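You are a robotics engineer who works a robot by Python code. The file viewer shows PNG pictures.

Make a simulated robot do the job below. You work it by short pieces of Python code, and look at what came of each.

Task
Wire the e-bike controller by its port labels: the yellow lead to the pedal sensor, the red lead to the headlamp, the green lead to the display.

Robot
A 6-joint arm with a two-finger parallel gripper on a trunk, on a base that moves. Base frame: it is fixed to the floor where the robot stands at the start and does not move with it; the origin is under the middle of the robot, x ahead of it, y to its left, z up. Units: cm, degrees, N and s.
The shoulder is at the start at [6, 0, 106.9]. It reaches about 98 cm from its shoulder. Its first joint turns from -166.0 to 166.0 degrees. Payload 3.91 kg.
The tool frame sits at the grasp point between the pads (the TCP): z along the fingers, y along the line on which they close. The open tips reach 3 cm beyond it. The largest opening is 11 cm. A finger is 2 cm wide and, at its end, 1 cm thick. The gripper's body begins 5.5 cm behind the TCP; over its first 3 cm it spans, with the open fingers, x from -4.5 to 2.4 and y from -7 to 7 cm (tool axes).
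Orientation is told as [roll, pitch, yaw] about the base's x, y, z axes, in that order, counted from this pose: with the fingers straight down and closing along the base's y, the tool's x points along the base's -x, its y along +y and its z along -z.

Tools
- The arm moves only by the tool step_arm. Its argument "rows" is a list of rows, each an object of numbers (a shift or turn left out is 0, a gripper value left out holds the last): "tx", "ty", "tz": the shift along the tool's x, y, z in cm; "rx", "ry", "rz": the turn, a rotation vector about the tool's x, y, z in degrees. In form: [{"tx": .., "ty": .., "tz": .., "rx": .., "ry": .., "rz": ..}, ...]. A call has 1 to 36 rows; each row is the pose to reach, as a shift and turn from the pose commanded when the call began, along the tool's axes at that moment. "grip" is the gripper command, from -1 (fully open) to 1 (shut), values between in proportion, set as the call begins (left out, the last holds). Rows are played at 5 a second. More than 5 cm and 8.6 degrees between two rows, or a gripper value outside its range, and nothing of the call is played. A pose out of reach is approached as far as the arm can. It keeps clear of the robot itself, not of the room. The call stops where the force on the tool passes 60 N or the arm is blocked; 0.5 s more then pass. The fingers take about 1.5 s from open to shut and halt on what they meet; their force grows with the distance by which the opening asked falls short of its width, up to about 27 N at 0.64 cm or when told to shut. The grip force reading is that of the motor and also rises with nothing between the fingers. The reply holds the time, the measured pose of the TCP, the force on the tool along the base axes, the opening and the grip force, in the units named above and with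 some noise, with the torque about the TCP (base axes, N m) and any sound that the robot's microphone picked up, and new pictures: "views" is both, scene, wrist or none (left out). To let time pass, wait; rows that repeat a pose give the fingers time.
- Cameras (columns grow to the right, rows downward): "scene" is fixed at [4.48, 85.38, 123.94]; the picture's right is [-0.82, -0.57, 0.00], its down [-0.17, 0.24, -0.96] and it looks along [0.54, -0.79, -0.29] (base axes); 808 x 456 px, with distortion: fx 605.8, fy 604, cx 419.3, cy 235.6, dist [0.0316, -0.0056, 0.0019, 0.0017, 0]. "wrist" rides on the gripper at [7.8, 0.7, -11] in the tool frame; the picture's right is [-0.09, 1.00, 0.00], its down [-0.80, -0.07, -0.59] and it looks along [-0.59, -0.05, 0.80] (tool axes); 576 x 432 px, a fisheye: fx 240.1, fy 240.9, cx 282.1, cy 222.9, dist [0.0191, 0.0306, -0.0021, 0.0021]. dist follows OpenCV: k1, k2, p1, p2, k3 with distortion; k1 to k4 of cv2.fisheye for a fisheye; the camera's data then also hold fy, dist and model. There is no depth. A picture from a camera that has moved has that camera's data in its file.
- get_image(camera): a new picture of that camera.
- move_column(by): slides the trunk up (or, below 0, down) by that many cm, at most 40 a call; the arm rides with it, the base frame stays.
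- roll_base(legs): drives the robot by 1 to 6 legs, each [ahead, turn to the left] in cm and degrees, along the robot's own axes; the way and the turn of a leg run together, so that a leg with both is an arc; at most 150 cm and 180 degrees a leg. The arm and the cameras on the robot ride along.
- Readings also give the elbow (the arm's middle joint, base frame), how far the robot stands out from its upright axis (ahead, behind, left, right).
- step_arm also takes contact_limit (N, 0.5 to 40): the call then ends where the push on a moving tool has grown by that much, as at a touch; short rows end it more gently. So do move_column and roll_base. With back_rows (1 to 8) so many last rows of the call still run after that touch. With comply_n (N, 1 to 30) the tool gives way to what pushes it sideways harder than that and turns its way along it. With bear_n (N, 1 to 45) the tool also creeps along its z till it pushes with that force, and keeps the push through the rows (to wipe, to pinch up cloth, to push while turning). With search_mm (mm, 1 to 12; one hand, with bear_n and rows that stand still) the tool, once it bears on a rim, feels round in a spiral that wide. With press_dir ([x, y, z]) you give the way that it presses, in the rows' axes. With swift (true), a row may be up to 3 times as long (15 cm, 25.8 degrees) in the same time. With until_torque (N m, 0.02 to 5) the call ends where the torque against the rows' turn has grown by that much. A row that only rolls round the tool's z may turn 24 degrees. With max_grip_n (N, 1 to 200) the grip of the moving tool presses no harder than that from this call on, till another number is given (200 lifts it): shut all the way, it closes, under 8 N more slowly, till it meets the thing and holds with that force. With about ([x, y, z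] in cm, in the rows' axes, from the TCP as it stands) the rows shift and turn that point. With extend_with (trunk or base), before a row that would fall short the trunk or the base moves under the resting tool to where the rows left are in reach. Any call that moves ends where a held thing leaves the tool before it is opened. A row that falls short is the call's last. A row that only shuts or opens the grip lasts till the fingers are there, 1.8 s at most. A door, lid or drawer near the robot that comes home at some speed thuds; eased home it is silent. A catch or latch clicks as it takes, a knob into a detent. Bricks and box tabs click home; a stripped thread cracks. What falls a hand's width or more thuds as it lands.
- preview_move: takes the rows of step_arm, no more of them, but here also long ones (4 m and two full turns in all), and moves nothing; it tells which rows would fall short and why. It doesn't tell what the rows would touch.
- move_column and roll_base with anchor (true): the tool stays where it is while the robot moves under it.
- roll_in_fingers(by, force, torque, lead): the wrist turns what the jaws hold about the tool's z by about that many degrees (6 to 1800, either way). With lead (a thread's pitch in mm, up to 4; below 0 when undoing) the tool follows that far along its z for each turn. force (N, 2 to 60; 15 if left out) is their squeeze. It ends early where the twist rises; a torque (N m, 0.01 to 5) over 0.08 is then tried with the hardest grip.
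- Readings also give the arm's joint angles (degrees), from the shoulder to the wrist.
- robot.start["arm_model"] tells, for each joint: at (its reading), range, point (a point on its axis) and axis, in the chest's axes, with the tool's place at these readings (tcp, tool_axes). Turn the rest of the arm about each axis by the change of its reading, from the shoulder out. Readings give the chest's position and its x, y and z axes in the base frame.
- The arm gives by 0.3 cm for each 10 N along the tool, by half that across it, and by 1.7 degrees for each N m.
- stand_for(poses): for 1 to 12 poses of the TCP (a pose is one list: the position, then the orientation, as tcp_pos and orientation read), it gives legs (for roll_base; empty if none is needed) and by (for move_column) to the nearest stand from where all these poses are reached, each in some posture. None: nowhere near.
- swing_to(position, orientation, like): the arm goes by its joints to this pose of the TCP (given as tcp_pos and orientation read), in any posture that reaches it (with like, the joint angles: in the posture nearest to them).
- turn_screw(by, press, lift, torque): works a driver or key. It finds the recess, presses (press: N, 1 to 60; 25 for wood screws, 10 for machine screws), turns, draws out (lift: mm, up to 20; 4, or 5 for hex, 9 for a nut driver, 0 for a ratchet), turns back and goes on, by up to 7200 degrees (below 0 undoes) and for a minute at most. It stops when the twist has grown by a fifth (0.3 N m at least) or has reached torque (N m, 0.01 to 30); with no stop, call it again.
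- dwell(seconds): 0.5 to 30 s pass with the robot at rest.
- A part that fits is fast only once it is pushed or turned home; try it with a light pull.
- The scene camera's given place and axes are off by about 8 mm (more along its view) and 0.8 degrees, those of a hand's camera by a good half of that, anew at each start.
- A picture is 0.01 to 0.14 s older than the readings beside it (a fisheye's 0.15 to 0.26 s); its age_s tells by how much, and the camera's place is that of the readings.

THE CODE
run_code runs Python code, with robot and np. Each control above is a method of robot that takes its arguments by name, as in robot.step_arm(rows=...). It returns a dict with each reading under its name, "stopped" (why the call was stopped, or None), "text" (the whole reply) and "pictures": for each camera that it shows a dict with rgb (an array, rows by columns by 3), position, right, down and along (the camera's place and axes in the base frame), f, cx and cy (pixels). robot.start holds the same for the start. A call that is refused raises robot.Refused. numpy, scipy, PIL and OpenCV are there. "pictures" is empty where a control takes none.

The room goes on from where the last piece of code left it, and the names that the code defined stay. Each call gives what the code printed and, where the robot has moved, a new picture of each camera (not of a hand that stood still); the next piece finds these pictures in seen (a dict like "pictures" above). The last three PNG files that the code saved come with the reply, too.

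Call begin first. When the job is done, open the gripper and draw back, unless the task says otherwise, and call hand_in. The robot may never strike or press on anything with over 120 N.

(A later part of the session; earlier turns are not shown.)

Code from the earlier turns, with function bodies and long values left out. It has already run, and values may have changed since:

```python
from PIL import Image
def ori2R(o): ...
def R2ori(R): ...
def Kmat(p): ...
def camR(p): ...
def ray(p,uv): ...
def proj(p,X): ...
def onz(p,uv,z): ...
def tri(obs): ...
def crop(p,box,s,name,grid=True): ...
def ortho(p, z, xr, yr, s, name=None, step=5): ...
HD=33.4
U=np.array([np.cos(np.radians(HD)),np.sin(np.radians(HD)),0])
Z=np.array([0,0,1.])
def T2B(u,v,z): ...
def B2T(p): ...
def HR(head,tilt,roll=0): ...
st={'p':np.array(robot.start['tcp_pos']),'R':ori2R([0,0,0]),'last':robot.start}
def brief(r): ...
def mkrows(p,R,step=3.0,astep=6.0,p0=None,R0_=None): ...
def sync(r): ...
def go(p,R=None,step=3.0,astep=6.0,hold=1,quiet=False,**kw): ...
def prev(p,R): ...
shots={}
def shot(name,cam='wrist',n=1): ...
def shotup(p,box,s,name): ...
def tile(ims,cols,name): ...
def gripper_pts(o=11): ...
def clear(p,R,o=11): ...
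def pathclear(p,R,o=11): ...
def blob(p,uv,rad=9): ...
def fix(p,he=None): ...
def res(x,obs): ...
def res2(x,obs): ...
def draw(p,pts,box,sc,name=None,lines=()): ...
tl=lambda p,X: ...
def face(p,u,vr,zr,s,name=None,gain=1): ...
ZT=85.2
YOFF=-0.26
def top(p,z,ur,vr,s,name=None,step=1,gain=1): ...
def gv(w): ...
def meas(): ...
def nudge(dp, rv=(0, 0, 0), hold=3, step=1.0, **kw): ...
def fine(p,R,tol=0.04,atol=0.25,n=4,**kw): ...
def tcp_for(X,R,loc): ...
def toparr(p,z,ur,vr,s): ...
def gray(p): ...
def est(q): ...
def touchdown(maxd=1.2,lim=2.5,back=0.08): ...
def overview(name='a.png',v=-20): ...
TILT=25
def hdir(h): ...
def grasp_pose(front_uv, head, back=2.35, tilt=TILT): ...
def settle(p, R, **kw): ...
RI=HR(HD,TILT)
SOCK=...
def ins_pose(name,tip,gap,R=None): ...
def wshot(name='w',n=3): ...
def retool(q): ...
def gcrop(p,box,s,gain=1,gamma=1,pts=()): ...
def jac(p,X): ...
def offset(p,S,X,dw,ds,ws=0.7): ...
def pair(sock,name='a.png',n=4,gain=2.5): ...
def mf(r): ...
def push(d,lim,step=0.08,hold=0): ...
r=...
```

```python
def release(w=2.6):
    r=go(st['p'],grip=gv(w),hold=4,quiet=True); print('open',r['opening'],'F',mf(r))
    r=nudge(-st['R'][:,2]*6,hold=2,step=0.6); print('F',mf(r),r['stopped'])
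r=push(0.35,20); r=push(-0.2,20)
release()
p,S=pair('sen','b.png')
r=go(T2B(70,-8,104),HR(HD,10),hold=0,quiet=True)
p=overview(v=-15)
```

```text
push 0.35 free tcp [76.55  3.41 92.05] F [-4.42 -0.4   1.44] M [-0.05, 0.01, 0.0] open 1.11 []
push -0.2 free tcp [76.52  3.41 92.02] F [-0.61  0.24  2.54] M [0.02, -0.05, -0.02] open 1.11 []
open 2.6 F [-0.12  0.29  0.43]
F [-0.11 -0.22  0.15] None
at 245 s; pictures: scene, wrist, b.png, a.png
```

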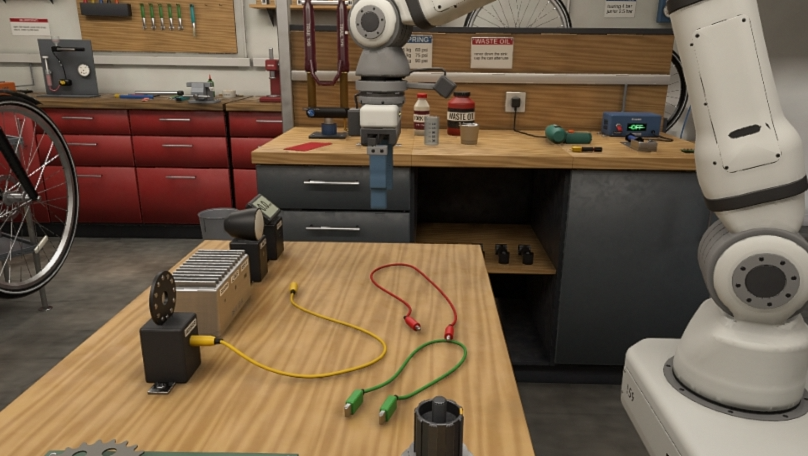

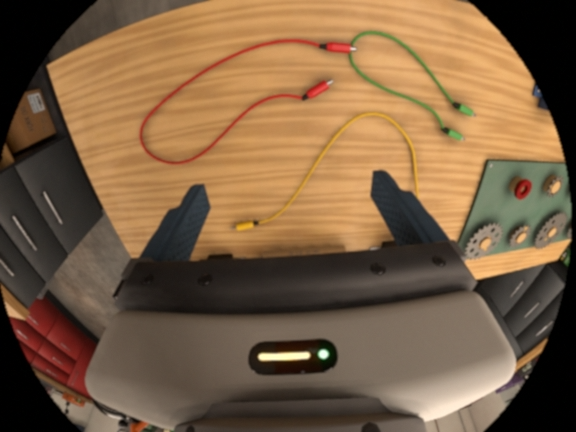

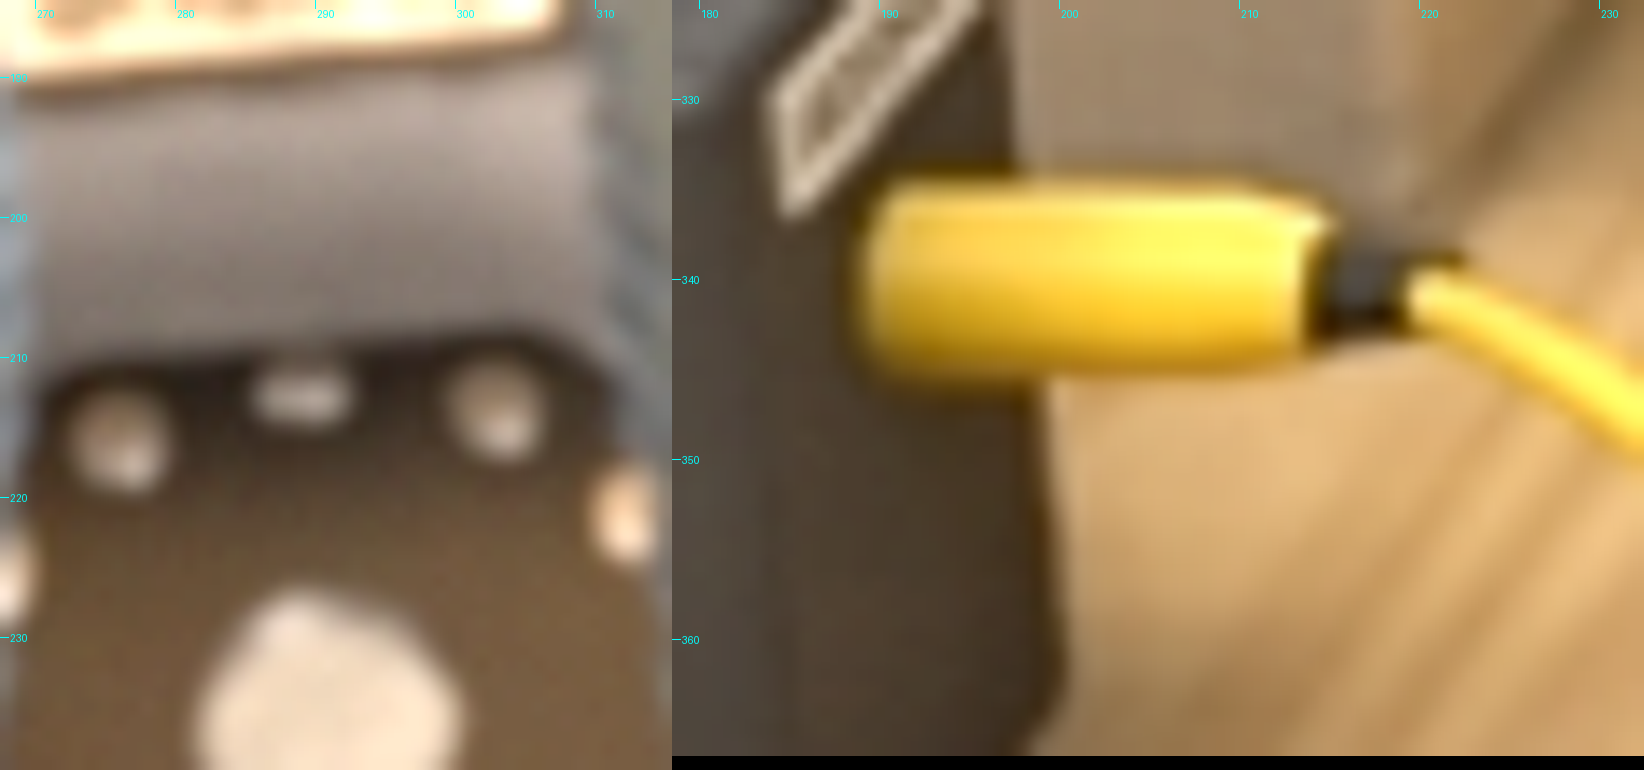

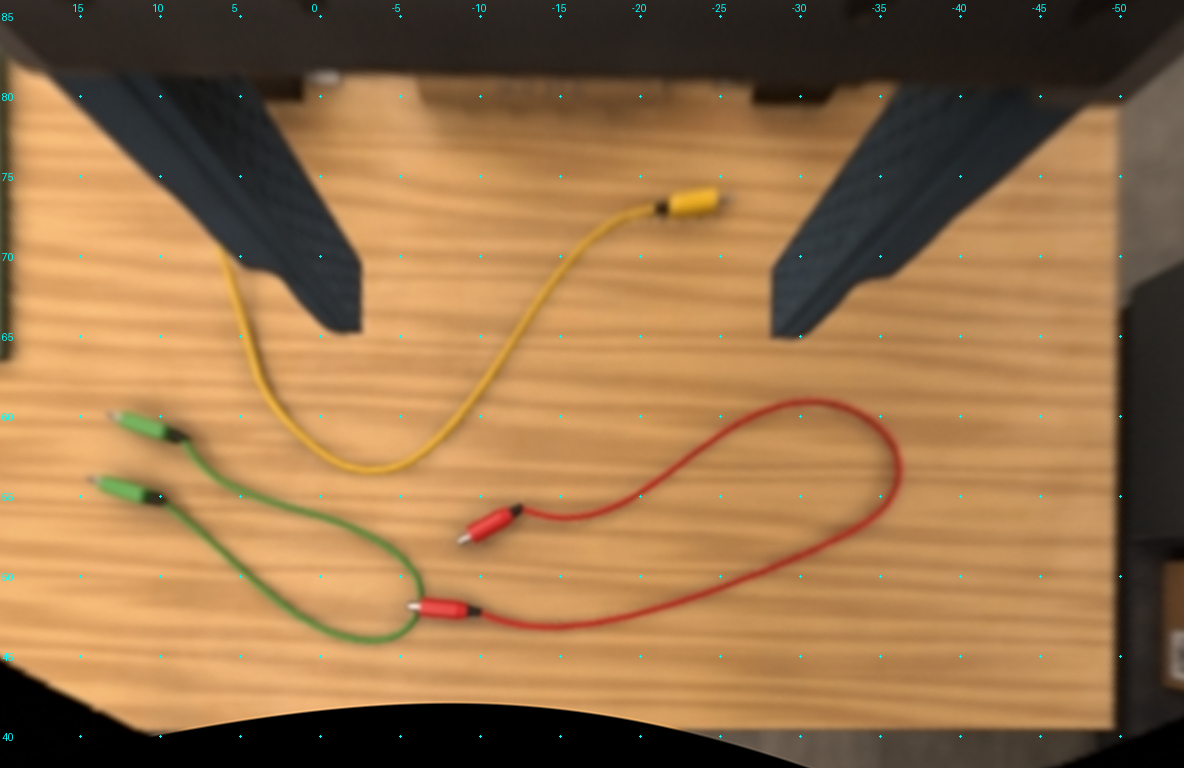

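```python
BOX=[((79.3,-21.3,ZT),(90,-6.2,93.3)),((79.3,0.7,ZT),(86,5.6,92.3)),((81,0.4,ZT),(84,6,99)),((79.3,-31.9,ZT),(87,-26.5,98)),((79.5,-44.8,ZT),(87,-37.3,99)),((46,26,ZT),(56,37,102)),((74.5,2.5,88.5),(79.3,3.9,90.2))]
def gripper_pts(o=11):
    P=[]
    for s in(-1,1):
        for x in(-1,1):
            for z,t in((2.85,1),(1.5,1),(0,1.5),(-3,2),(-5.5,2)):
                P+= [(x,s*o/2+YOFF,z),(x,s*(o/2+t)+YOFF,z)]
    for x in np.linspace(-4.5,2.4,6):
        for y in np.linspace(-7,7,9):
            for z in(-5.5,-8.5,-11): P.append((x,y+YOFF,z))
    for x in(6.5,11):
        for y in(-1.5,3):
            for z in(-9.5,-14.5): P.append((x,y,z))
    for a in np.radians(np.arange(0,360,45)):
        for z in(-14,-20,-25): P.append((5*np.cos(a),5*np.sin(a),z))
    return np.array(P,float)
for h in(-82,-75,-70,-65,-60):
    tp,tR=grasp_pose((73.5,-24.6),h); print(h,clear(tp,tR,2.6))
tp,tR=grasp_pose((73.5,-24.6),-68)
print(pathclear(tp+6*Z-2*U,tR)); prev(tp+6*Z-2*U,tR)
r=go(tp+6*Z-2*U,tR,hold=4,grip=gv(3))
p=wshot(); top(p,ZT+.6,(68,78),(-29,-18),70,'a.png')
```

```text
-82 (0.0, 0.0)
-75 (0.0, 0.24)
-70 (0.0, 0.73)
-65 (0.0, 1.09)
-60 (0.0, 1.46)
[6.   2.01]
every row is in reach
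t 248.2 stop: None | tcpT [ 70.47 -22.    94.32] ori [-0.1, -25.0, -34.8] | F(T) [ 0.39 -0.14  0.1 ] M [-0.02, 0.01, -0.02] open 3.05 gf 0.1 | j [13.2, 31.6, 0.0, 93.5, -29.8, 44.2, 74.8]
    mean force [0.2, -0.08, 0.08]
    joints allow a turn about the tool's z of [90.0, -240.0]
   err [-0.28  0.05  0.11] [-0.07  0.05 -0.24]
at 248 s; pictures: scene, wrist, a.png
```

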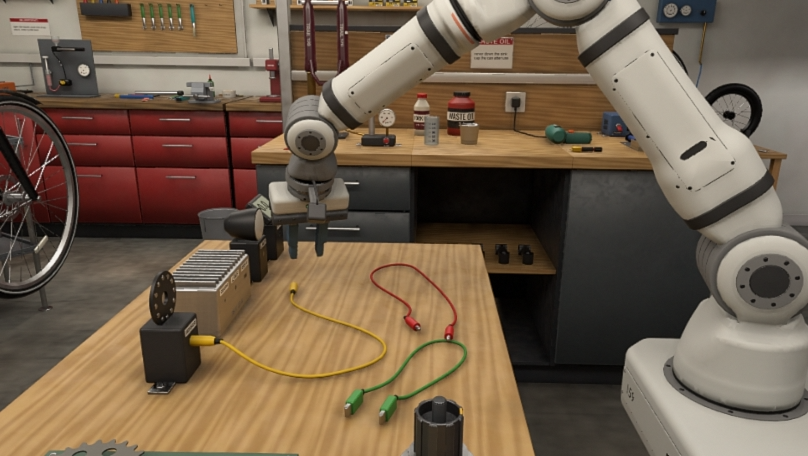

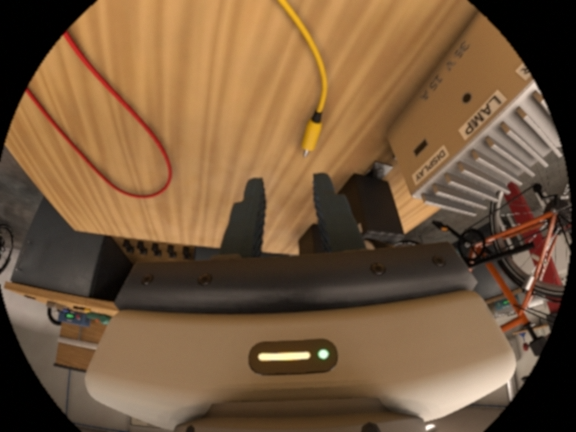

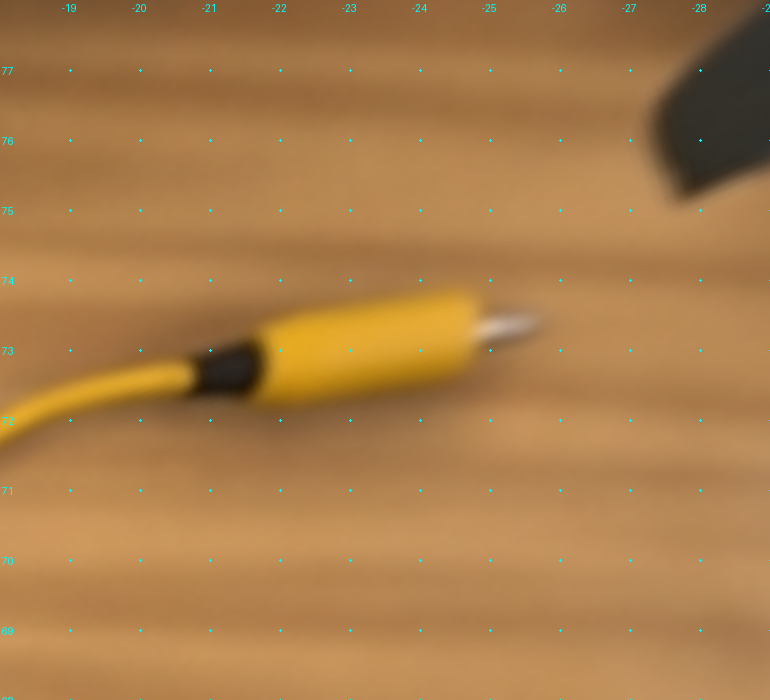

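```python
P=T2B(72.92,-22.65,0); h=-66
f=B2T(P+1.85*hdir(h))
tp,tR=grasp_pose(f[:2],h); print(clear(tp,tR,3))
r=go(tp+2.5*Z,tR,hold=3,step=0.8,contact_limit=4)
r=go(tp+0.6*Z,tR,hold=1,step=0.4,contact_limit=4,quiet=True)
touchdown()
p=wshot('yb0'); i1=crop(p,(240,130,340,240),6,None)
r=go(st['p'],grip=gv(1.6),hold=3,quiet=True)
r=go(st['p'],grip=gv(1.2),hold=3,quiet=True)
r=go(st['p'],grip=1,hold=5)
p=wshot('yb1'); i2=crop(p,(240,130,340,240),6,None)
r=nudge(3*Z-2*U,hold=3); brief(r)
p=wshot('yb2'); i3=crop(p,(240,130,340,240),6,None)
tile([i1,i2,i3],3,'a.png')
```

```text
(0.0, 0.88)
t 250.6 stop: None | tcpT [ 72.7  -21.99  90.58] ori [-0.2, -24.9, -32.6] | F(T) [ 0.47 -0.19  0.2 ] M [0.0, -0.02, 0.01] open 3.05 gf 0.0 | j [12.7, 36.7, 0.0, 90.7, -30.8, 41.7, 74.9]
    mean force [-0.03, 0.05, 0.15]
    joints allow a turn about the tool's z of [90.0, -240.0]
   err [-0.13 -0.18 -0.13] [-0.1   0.18 -0.08]
t 254.3 stop: stopped in row 8: the force on the tool changed by as much as was asked; the commanded pose now lies on the row's line, as far along as the tool got | tcpT [ 72.78 -21.98  88.08] ori [-0.1, -24.9, -32.7] | F(T) [-0.28 -0.06  1.4 ] M [0.0, 0.0, 0.04] open 3.04 gf 0.1 | j [12.7, 38.8, 0.0, 91.3, -32.5, 39.3, 77.1]
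    joints allow a turn about the tool's z of [90.0, -250.0]
    stopped in row 8 the force on the tool changed by as much as was asked; the commanded pose now lies on the row's line, as far along as the tool got
   err [-0.05 -0.16  0.47] [-0.02  0.13 -0.14]
touchdown z 88.18 F [ 0.06 -0.17  0.16]
t 259.2 stop: None | tcpT [ 72.87 -21.99  88.19] ori [-0.3, -24.9, -32.6] | F(T) [ 0.56 -0.25  0.8 ] M [-0.01, -0.02, -0.01] open 1.14 gf 27.2 | j [12.7, 38.8, 0.0, 91.2, -32.4, 39.5, 77.0]
    mean force [-0.06, -0.25, 0.52]
    joints allow a turn about the tool's z of [90.0, -250.0]
   err [ 0.03 -0.18  0.03] [-0.18  0.23 -0.13]
t 260.7 stop: None | tcpT [ 70.73 -21.88  91.35] ori [-0.3, -24.8, -32.6] | F(T) [-0.86  0.33 -0.4 ] M [0.05, -0.01, -0.02] open 1.14 gf 26.8 | j [13.1, 33.9, 0.0, 94.7, -31.4, 40.5, 75.4]
    mean force [-0.23, 0.04, -0.03]
    joints allow a turn about the tool's z of [90.0, -240.0]
at 261 s; pictures: scene, wrist, a.png
```

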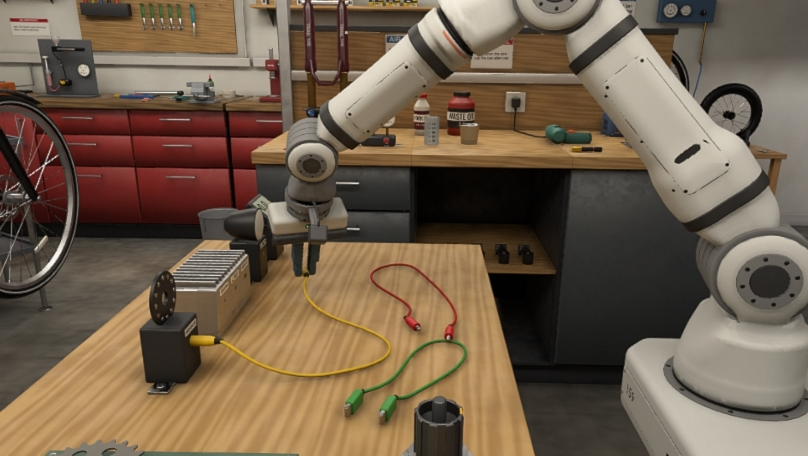

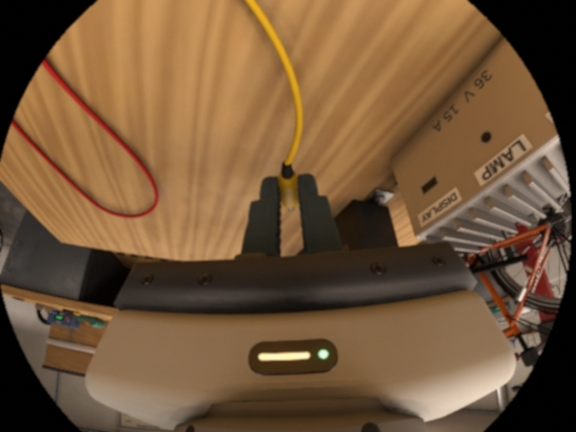

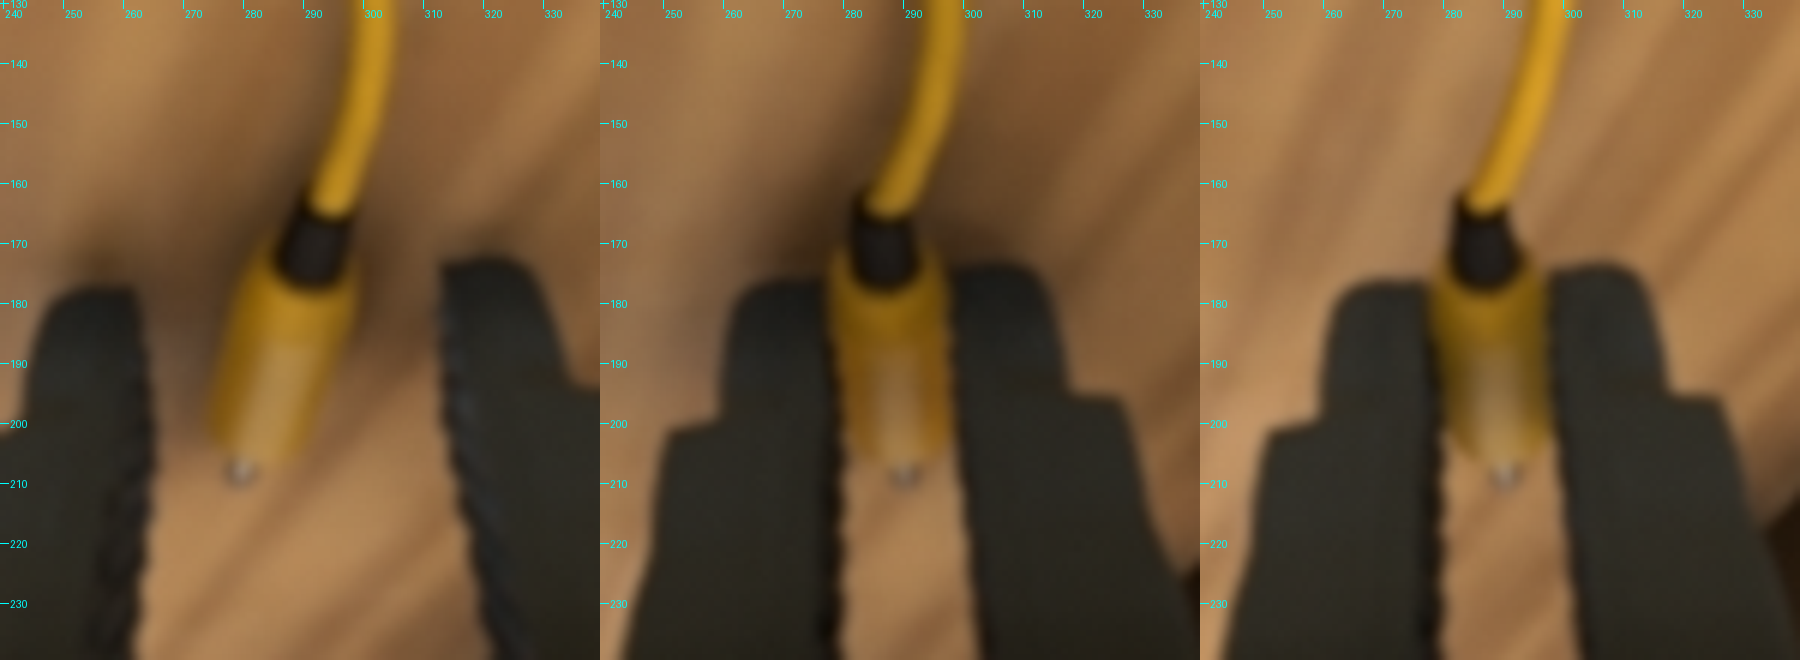

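```python
p=retool(shots['yb1']); X=onz(p,(290.3,209.0),ZT+.6); tipB=p['R'].T@(X-p['tcp']); print(B2T(X),tipB)
r=go(T2B(70,-17,94),HR(HD-30,TILT),hold=0,step=0.8,astep=4,quiet=True)
tp=ins_pose('cS',tipB,3.0); print(pathclear(tp,RI,1.2))
r=go(tp,RI,hold=3,step=0.8,astep=4)
r=nudge(2.3*U,hold=4,step=0.5,contact_limit=3); brief(r)
p,S=pair('cS','a.png',gain=1.4)
```

```text
[ 73.95 -25.06  85.8 ] [-1.92 -0.27  3.39]
[3.6  4.04]
t 266.2 stop: None | tcpT [73.03 -8.74 91.95] ori [-0.1, -24.8, 33.1] | F(T) [-0.17  0.11 -0.1 ] M [0.0, -0.02, -0.02] open 1.14 gf 27.1 | j [8.2, 29.0, 0.0, 102.5, 7.6, 24.1, -14.0]
    mean force [-0.34, 0.07, -0.32]
    joints allow a turn about the tool's z of [180.0, -160.0]
   err [-0.12 -0.06  0.14] [-0.19  0.12 -0.34]
t 268.2 stop: None | tcpT [75.45 -8.82 91.91] ori [-0.1, -24.8, 33.1] | F(T) [-0.17  0.11 -0.1 ] M [-0.03, -0.01, 0.01] open 1.14 gf 27.2 | j [7.9, 31.7, 0.0, 97.6, 6.8, 26.2, -12.9]
    mean force [-0.12, -0.04, -0.19]
    joints allow a turn about the tool's z of [180.0, -160.0]
at 268 s; pictures: scene, wrist, a.png
```

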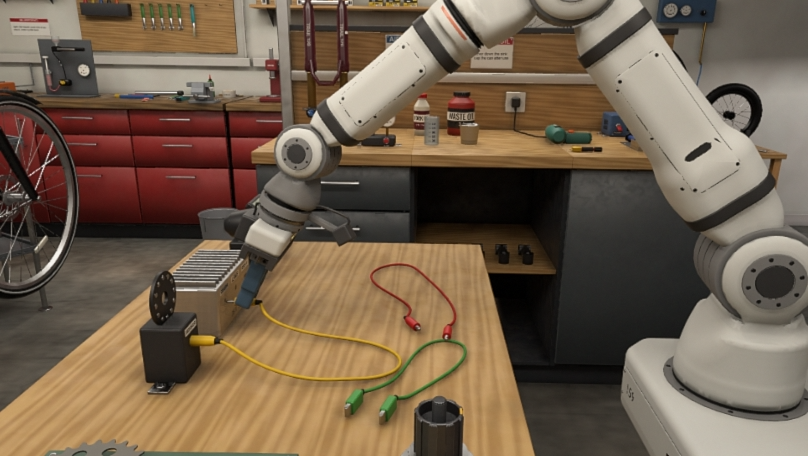

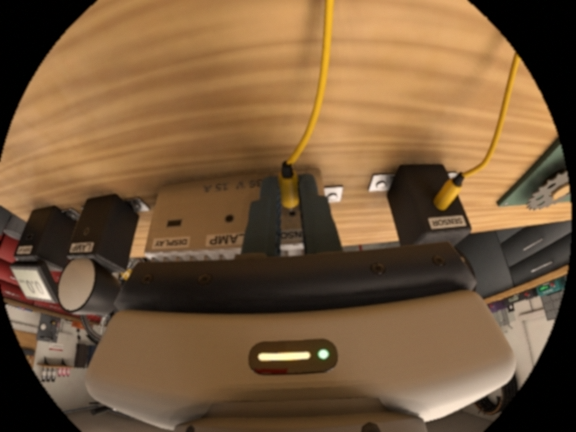

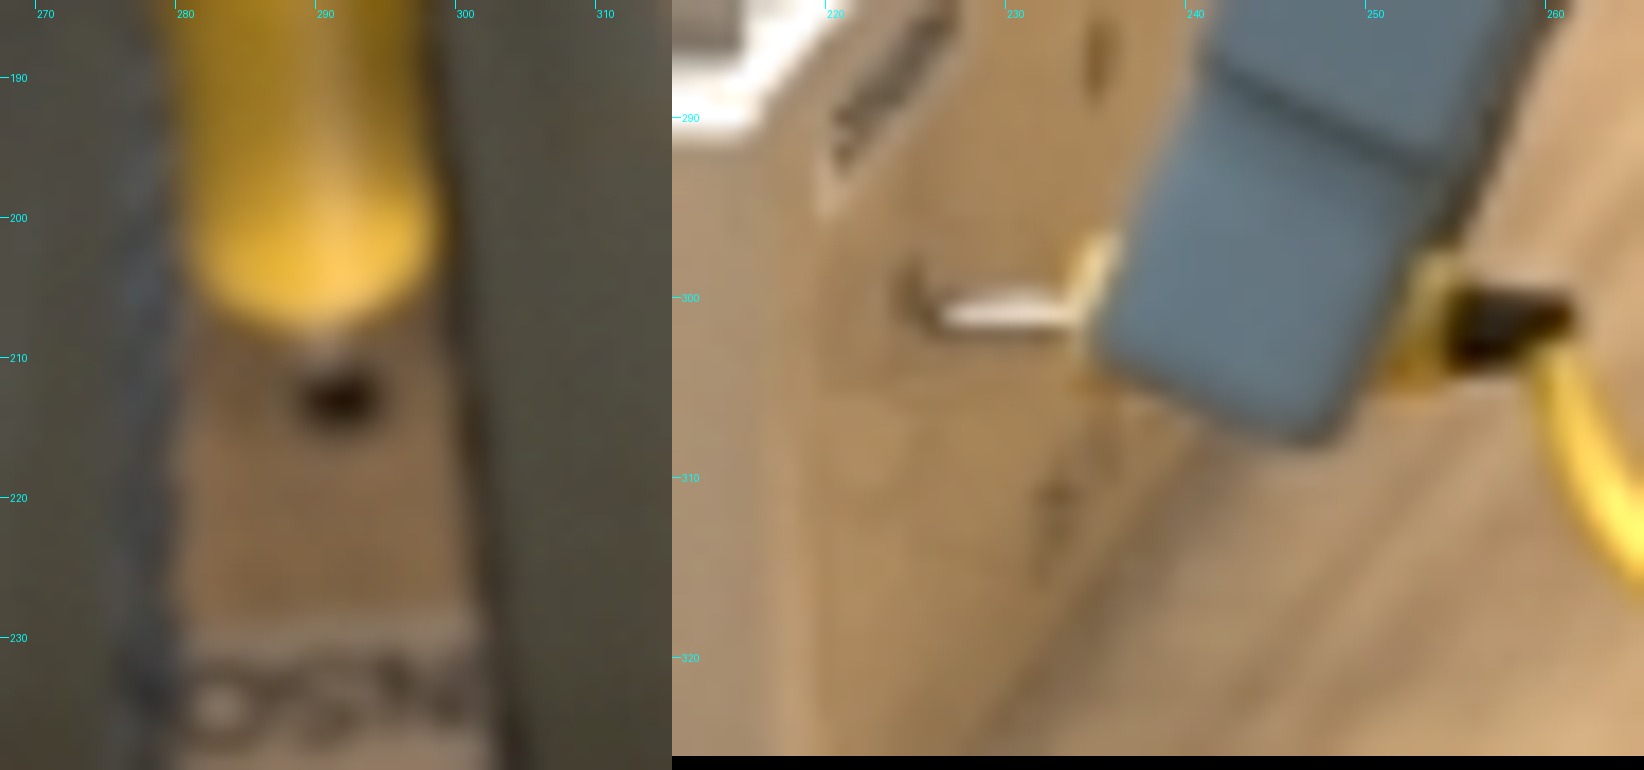

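```python
X=T2B(*SOCK['cS'])
d=offset(p,S,X,np.array((291.7,212.7))-(290.2,209.2),np.array((224.7,299.7))-(226.0,301.0))
r=nudge(T2B(-0.05,d[1],d[2]),hold=3)
p,S=pair('cS','a.png',gain=1.4)
```

```text
socket - tip (u,v,z) [0.13 0.09 0.24] res [ 0. -0. -0. -0.]
at 269 s; pictures: scene, wrist, a.png
```

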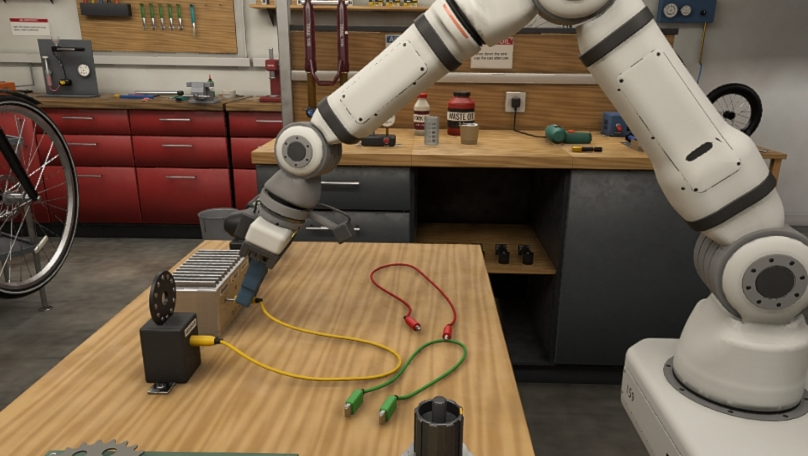

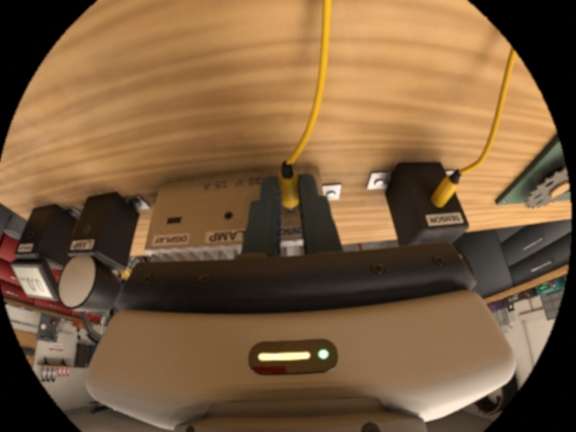

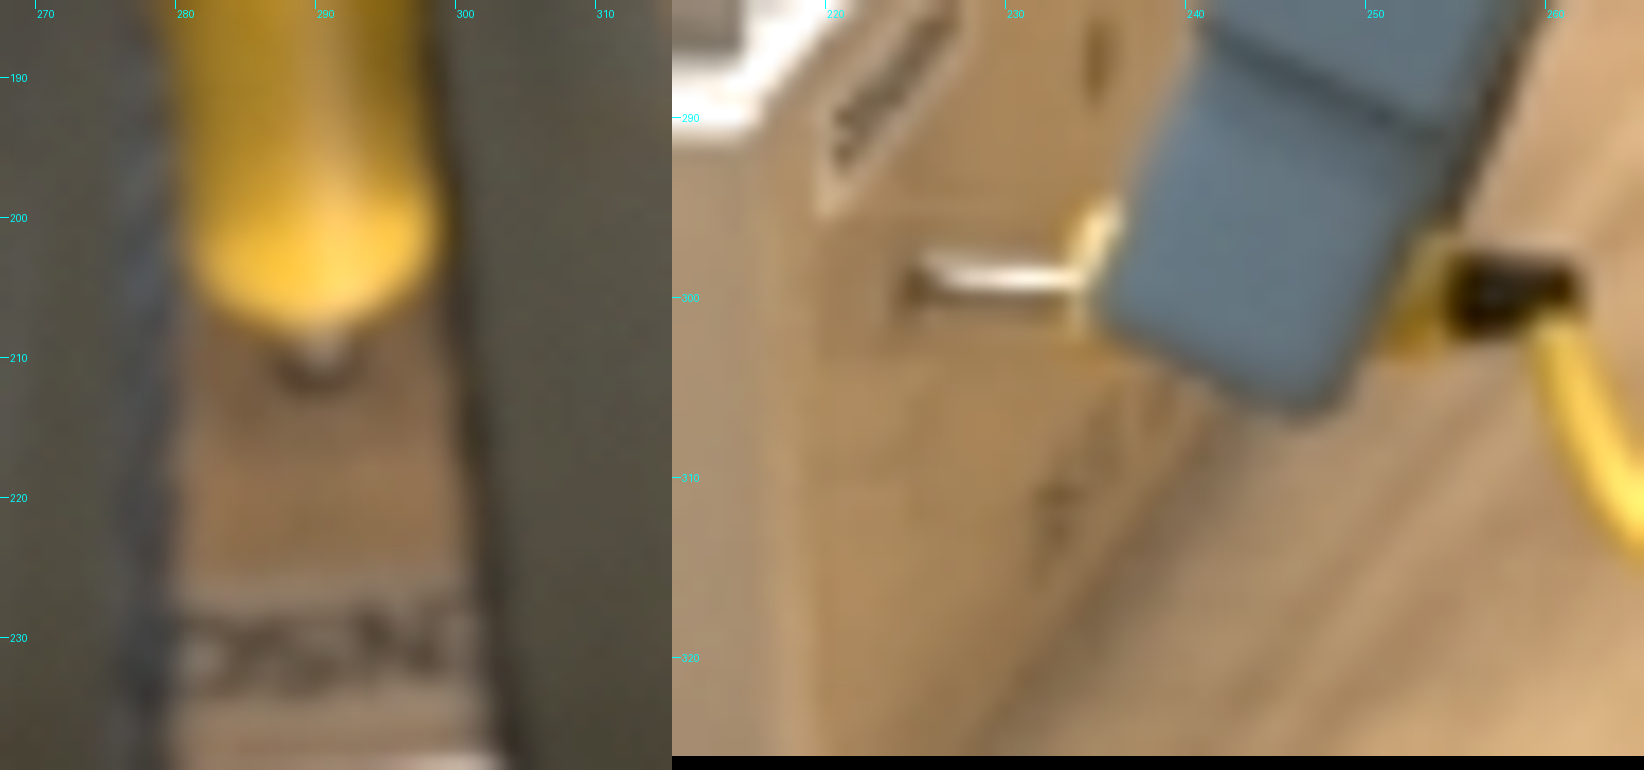

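```python
def seat(first=0.7,steps=8,fmax=15):
    r=push(first,4)
    if r['stopped']: return False
    for i in range(steps):
        r=push(0.25,10)
        if 'heard' in r or 'heard' in st['last']: return True
        if r['stopped'] or mf(st['last'])[0]<-fmax: break
    return False
r=nudge(T2B(0,-0.02,-0.07),hold=2)
ok=seat(); print(ok)
p,S=pair('cS','a.png',gain=1.4)
```

```text
t 272.4 stop: stopped in row 9: the force on the tool changed by as much as was asked; the commanded pose now lies on the row's line, as far along as the tool got | tcpT [75.88 -8.79 92.1 ] ori [-0.1, -24.9, 33.1] | F(T) [ 0.03  0.22 -0.2 ] M [0.01, 0.0, 0.03] open 1.14 gf 26.9 | j [7.8, 32.1, 0.0, 96.5, 6.5, 26.9, -12.4]
    joints allow a turn about the tool's z of [180.0, -160.0]
    stopped in row 9 the force on the tool changed by as much as was asked; the commanded pose now lies on the row's line, as far along as the tool got
   err [-0.22 -0.18  0.12] [-0.13  0.03 -0.34]
push 0.7 stopped tcp [75.89 -8.8  92.12] F [ 0.05 -0.01 -0.24] M [-0.01, 0.05, -0.01] open 1.14 []
False
at 273 s; pictures: scene, wrist, a.png
```

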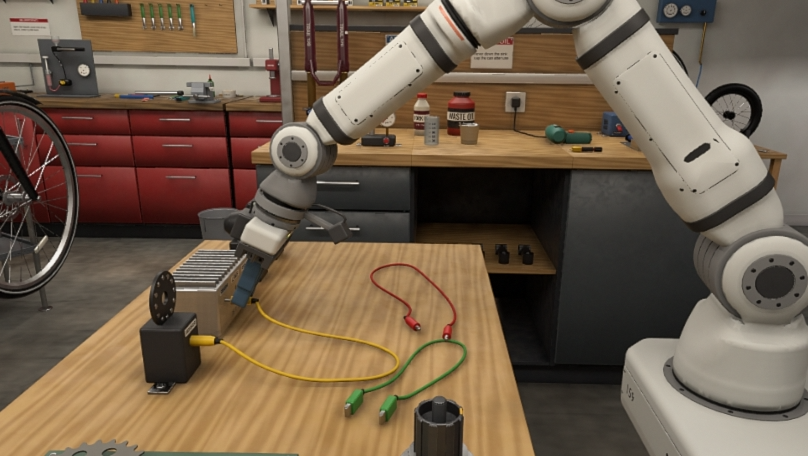

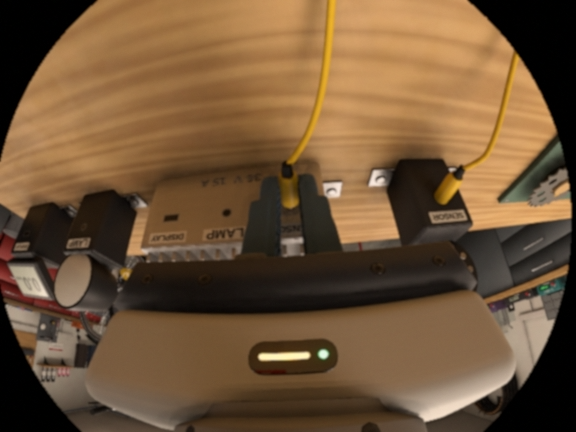

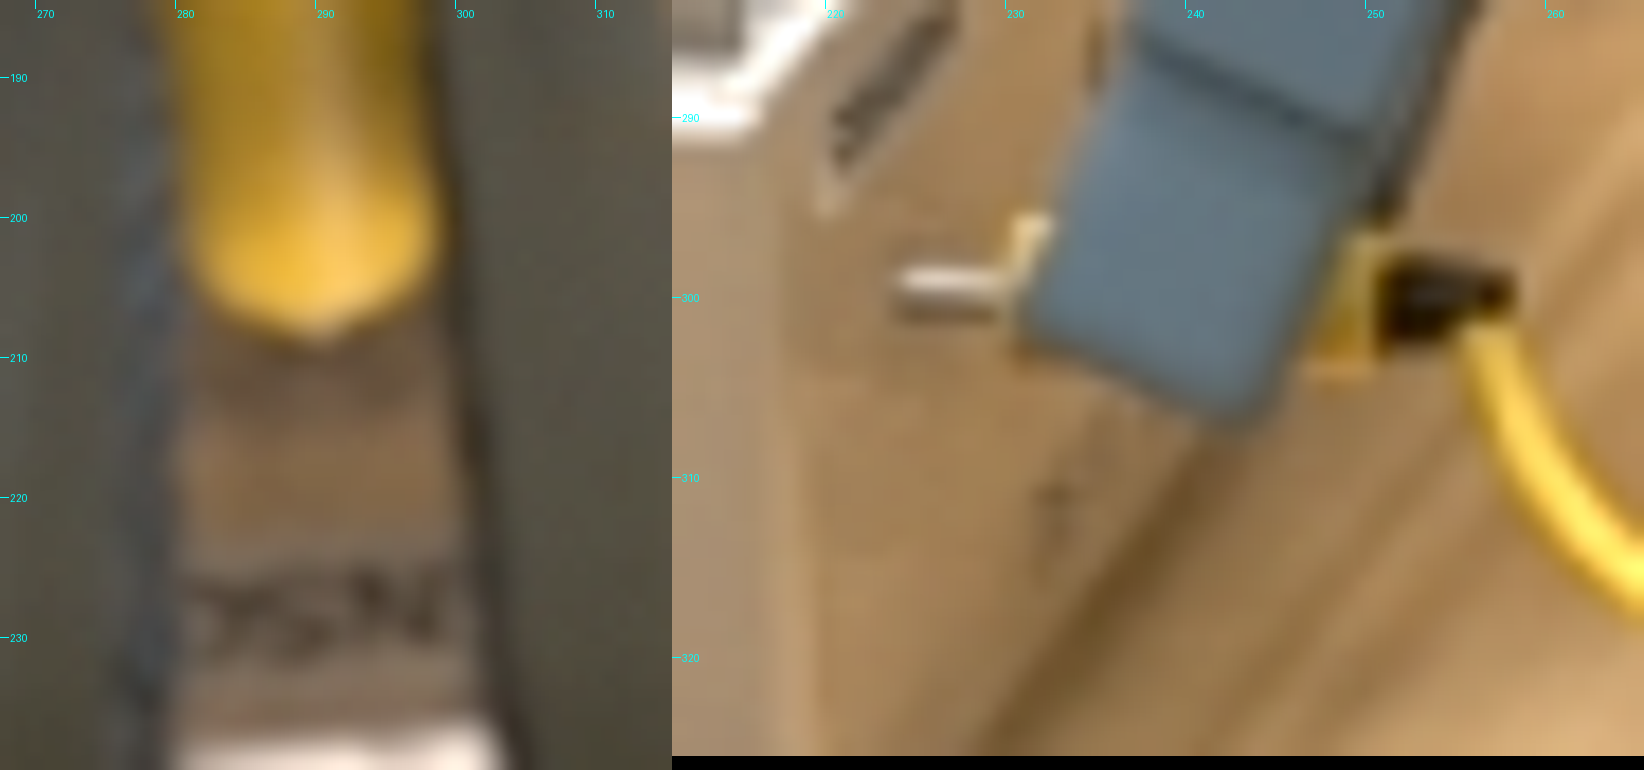

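```python
def seat2(steps=8,fmax=15):
    for i in range(steps):
        r=push(0.25,10)
        if 'heard' in r or 'heard' in st['last']: return True
        if r['stopped'] or mf(st['last'])[0]<-fmax: break
    return False
ok=seat2(); print(ok)
p,S=pair('cS','a.png',gain=1.4)
```

```text
push 0.25 free tcp [76.11 -8.72 92.19] F [-2.83 -0.    0.02] M [-0.06, 0.06, -0.03] open 1.14 []
push 0.25 free tcp [76.39 -8.8  92.07] F [-6.39  1.93 -1.71] M [-0.1, 0.19, 0.07] open 1.14 []
push 0.25 free tcp [76.43 -8.77 92.13] F [-7.21  1.84 -1.73] M [-0.09, 0.23, 0.06] open 1.14 []
push 0.25 free tcp [76.78 -8.73 92.23] F [-8.96  0.38 -1.05] M [-0.16, 0.19, 0.02] open 1.14 [('heard', 'snap')]
True
at 280 s; pictures: scene, wrist, a.png
```

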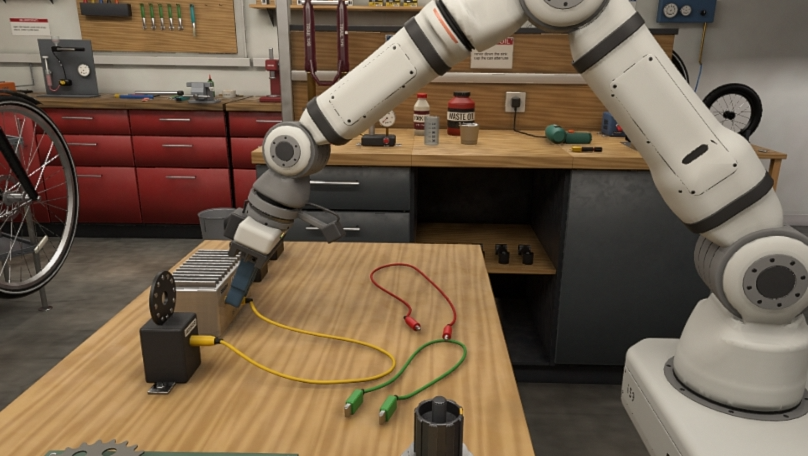

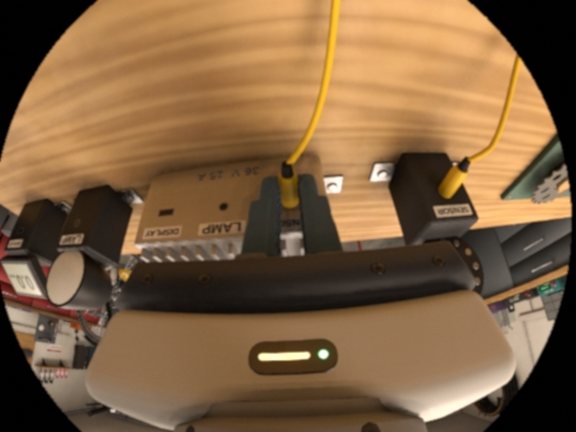

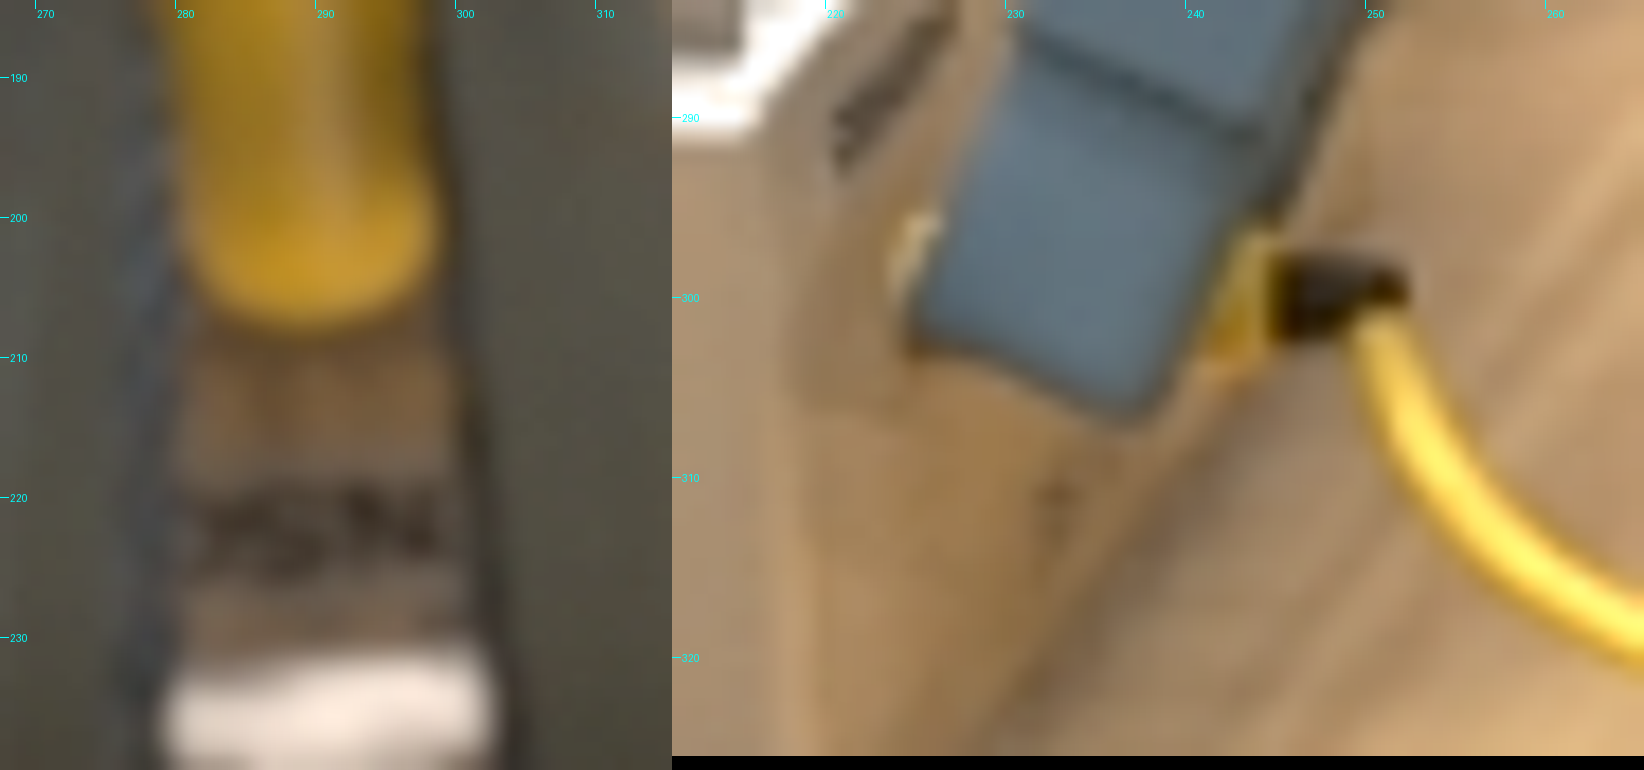

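```python
def finish(fmax=14):
    for i in range(4):
        r=push(0.15,10)
        if mf(st['last'])[0]<-fmax: break
    u_in=B2T(st['last']['tcp_pos'])[0]
    for i in range(9):
        r=push(-0.15,25)
        if mf(st['last'])[0]>1.6: break
    print('pull',mf(st['last'])[0],'gave',round(u_in-B2T(st['last']['tcp_pos'])[0],2))
    r=push(0.35,20); r=push(-0.2,20)
finish(); release()
p,S=pair('cS','b.png',gain=1.4)
r=go(T2B(68,-12,104),HR(HD,10),hold=0,quiet=True)
p=overview(v=-15)
```

```text
push 0.15 free tcp [76.72 -8.83 92.12] F [-8.87  0.04 -0.7 ] M [-0.14, 0.22, 0.02] open 1.14 []
push 0.15 free tcp [76.76 -8.83 92.13] F [-13.34  -0.26  -0.19] M [-0.17, 0.31, 0.01] open 1.14 []
push 0.15 free tcp [76.76 -8.84 92.15] F [-15.41  -0.54  -1.7 ] M [-0.23, 0.27, 0.01] open 1.14 []
push -0.15 free tcp [76.76 -8.83 92.13] F [-13.24  -0.35  -0.25] M [-0.17, 0.31, 0.07] open 1.14 []
push -0.15 free tcp [76.75 -8.83 92.12] F [-8.65 -1.62 -0.8 ] M [-0.13, 0.15, -0.04] open 1.14 []
push -0.15 free tcp [76.74 -8.82 92.11] F [-3.32 -2.04 -2.48] M [-0.14, 0.11, -0.02] open 1.14 []
push -0.15 free tcp [76.73 -8.81 92.1 ] F [-0.69 -2.61 -2.17] M [-0.12, 0.04, -0.06] open 1.14 []
push -0.15 free tcp [76.71 -8.83 92.08] F [2.1  0.05 0.4 ] M [-0.01, -0.05, 0.04] open 1.14 []
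pull 2.104863691547688 gave 0.05
push 0.35 free tcp [76.73 -8.83 92.1 ] F [-5.28 -0.15  1.34] M [-0.06, 0.09, -0.01] open 1.14 []
push -0.2 free tcp [76.72 -8.83 92.09] F [-0.15 -0.09  0.44] M [0.05, -0.02, 0.02] open 1.14 []
open 2.62 F [0.   0.06 0.01]
F [-0.26  0.54  0.  ] None
at 299 s; pictures: scene, wrist, b.png, a.png
```

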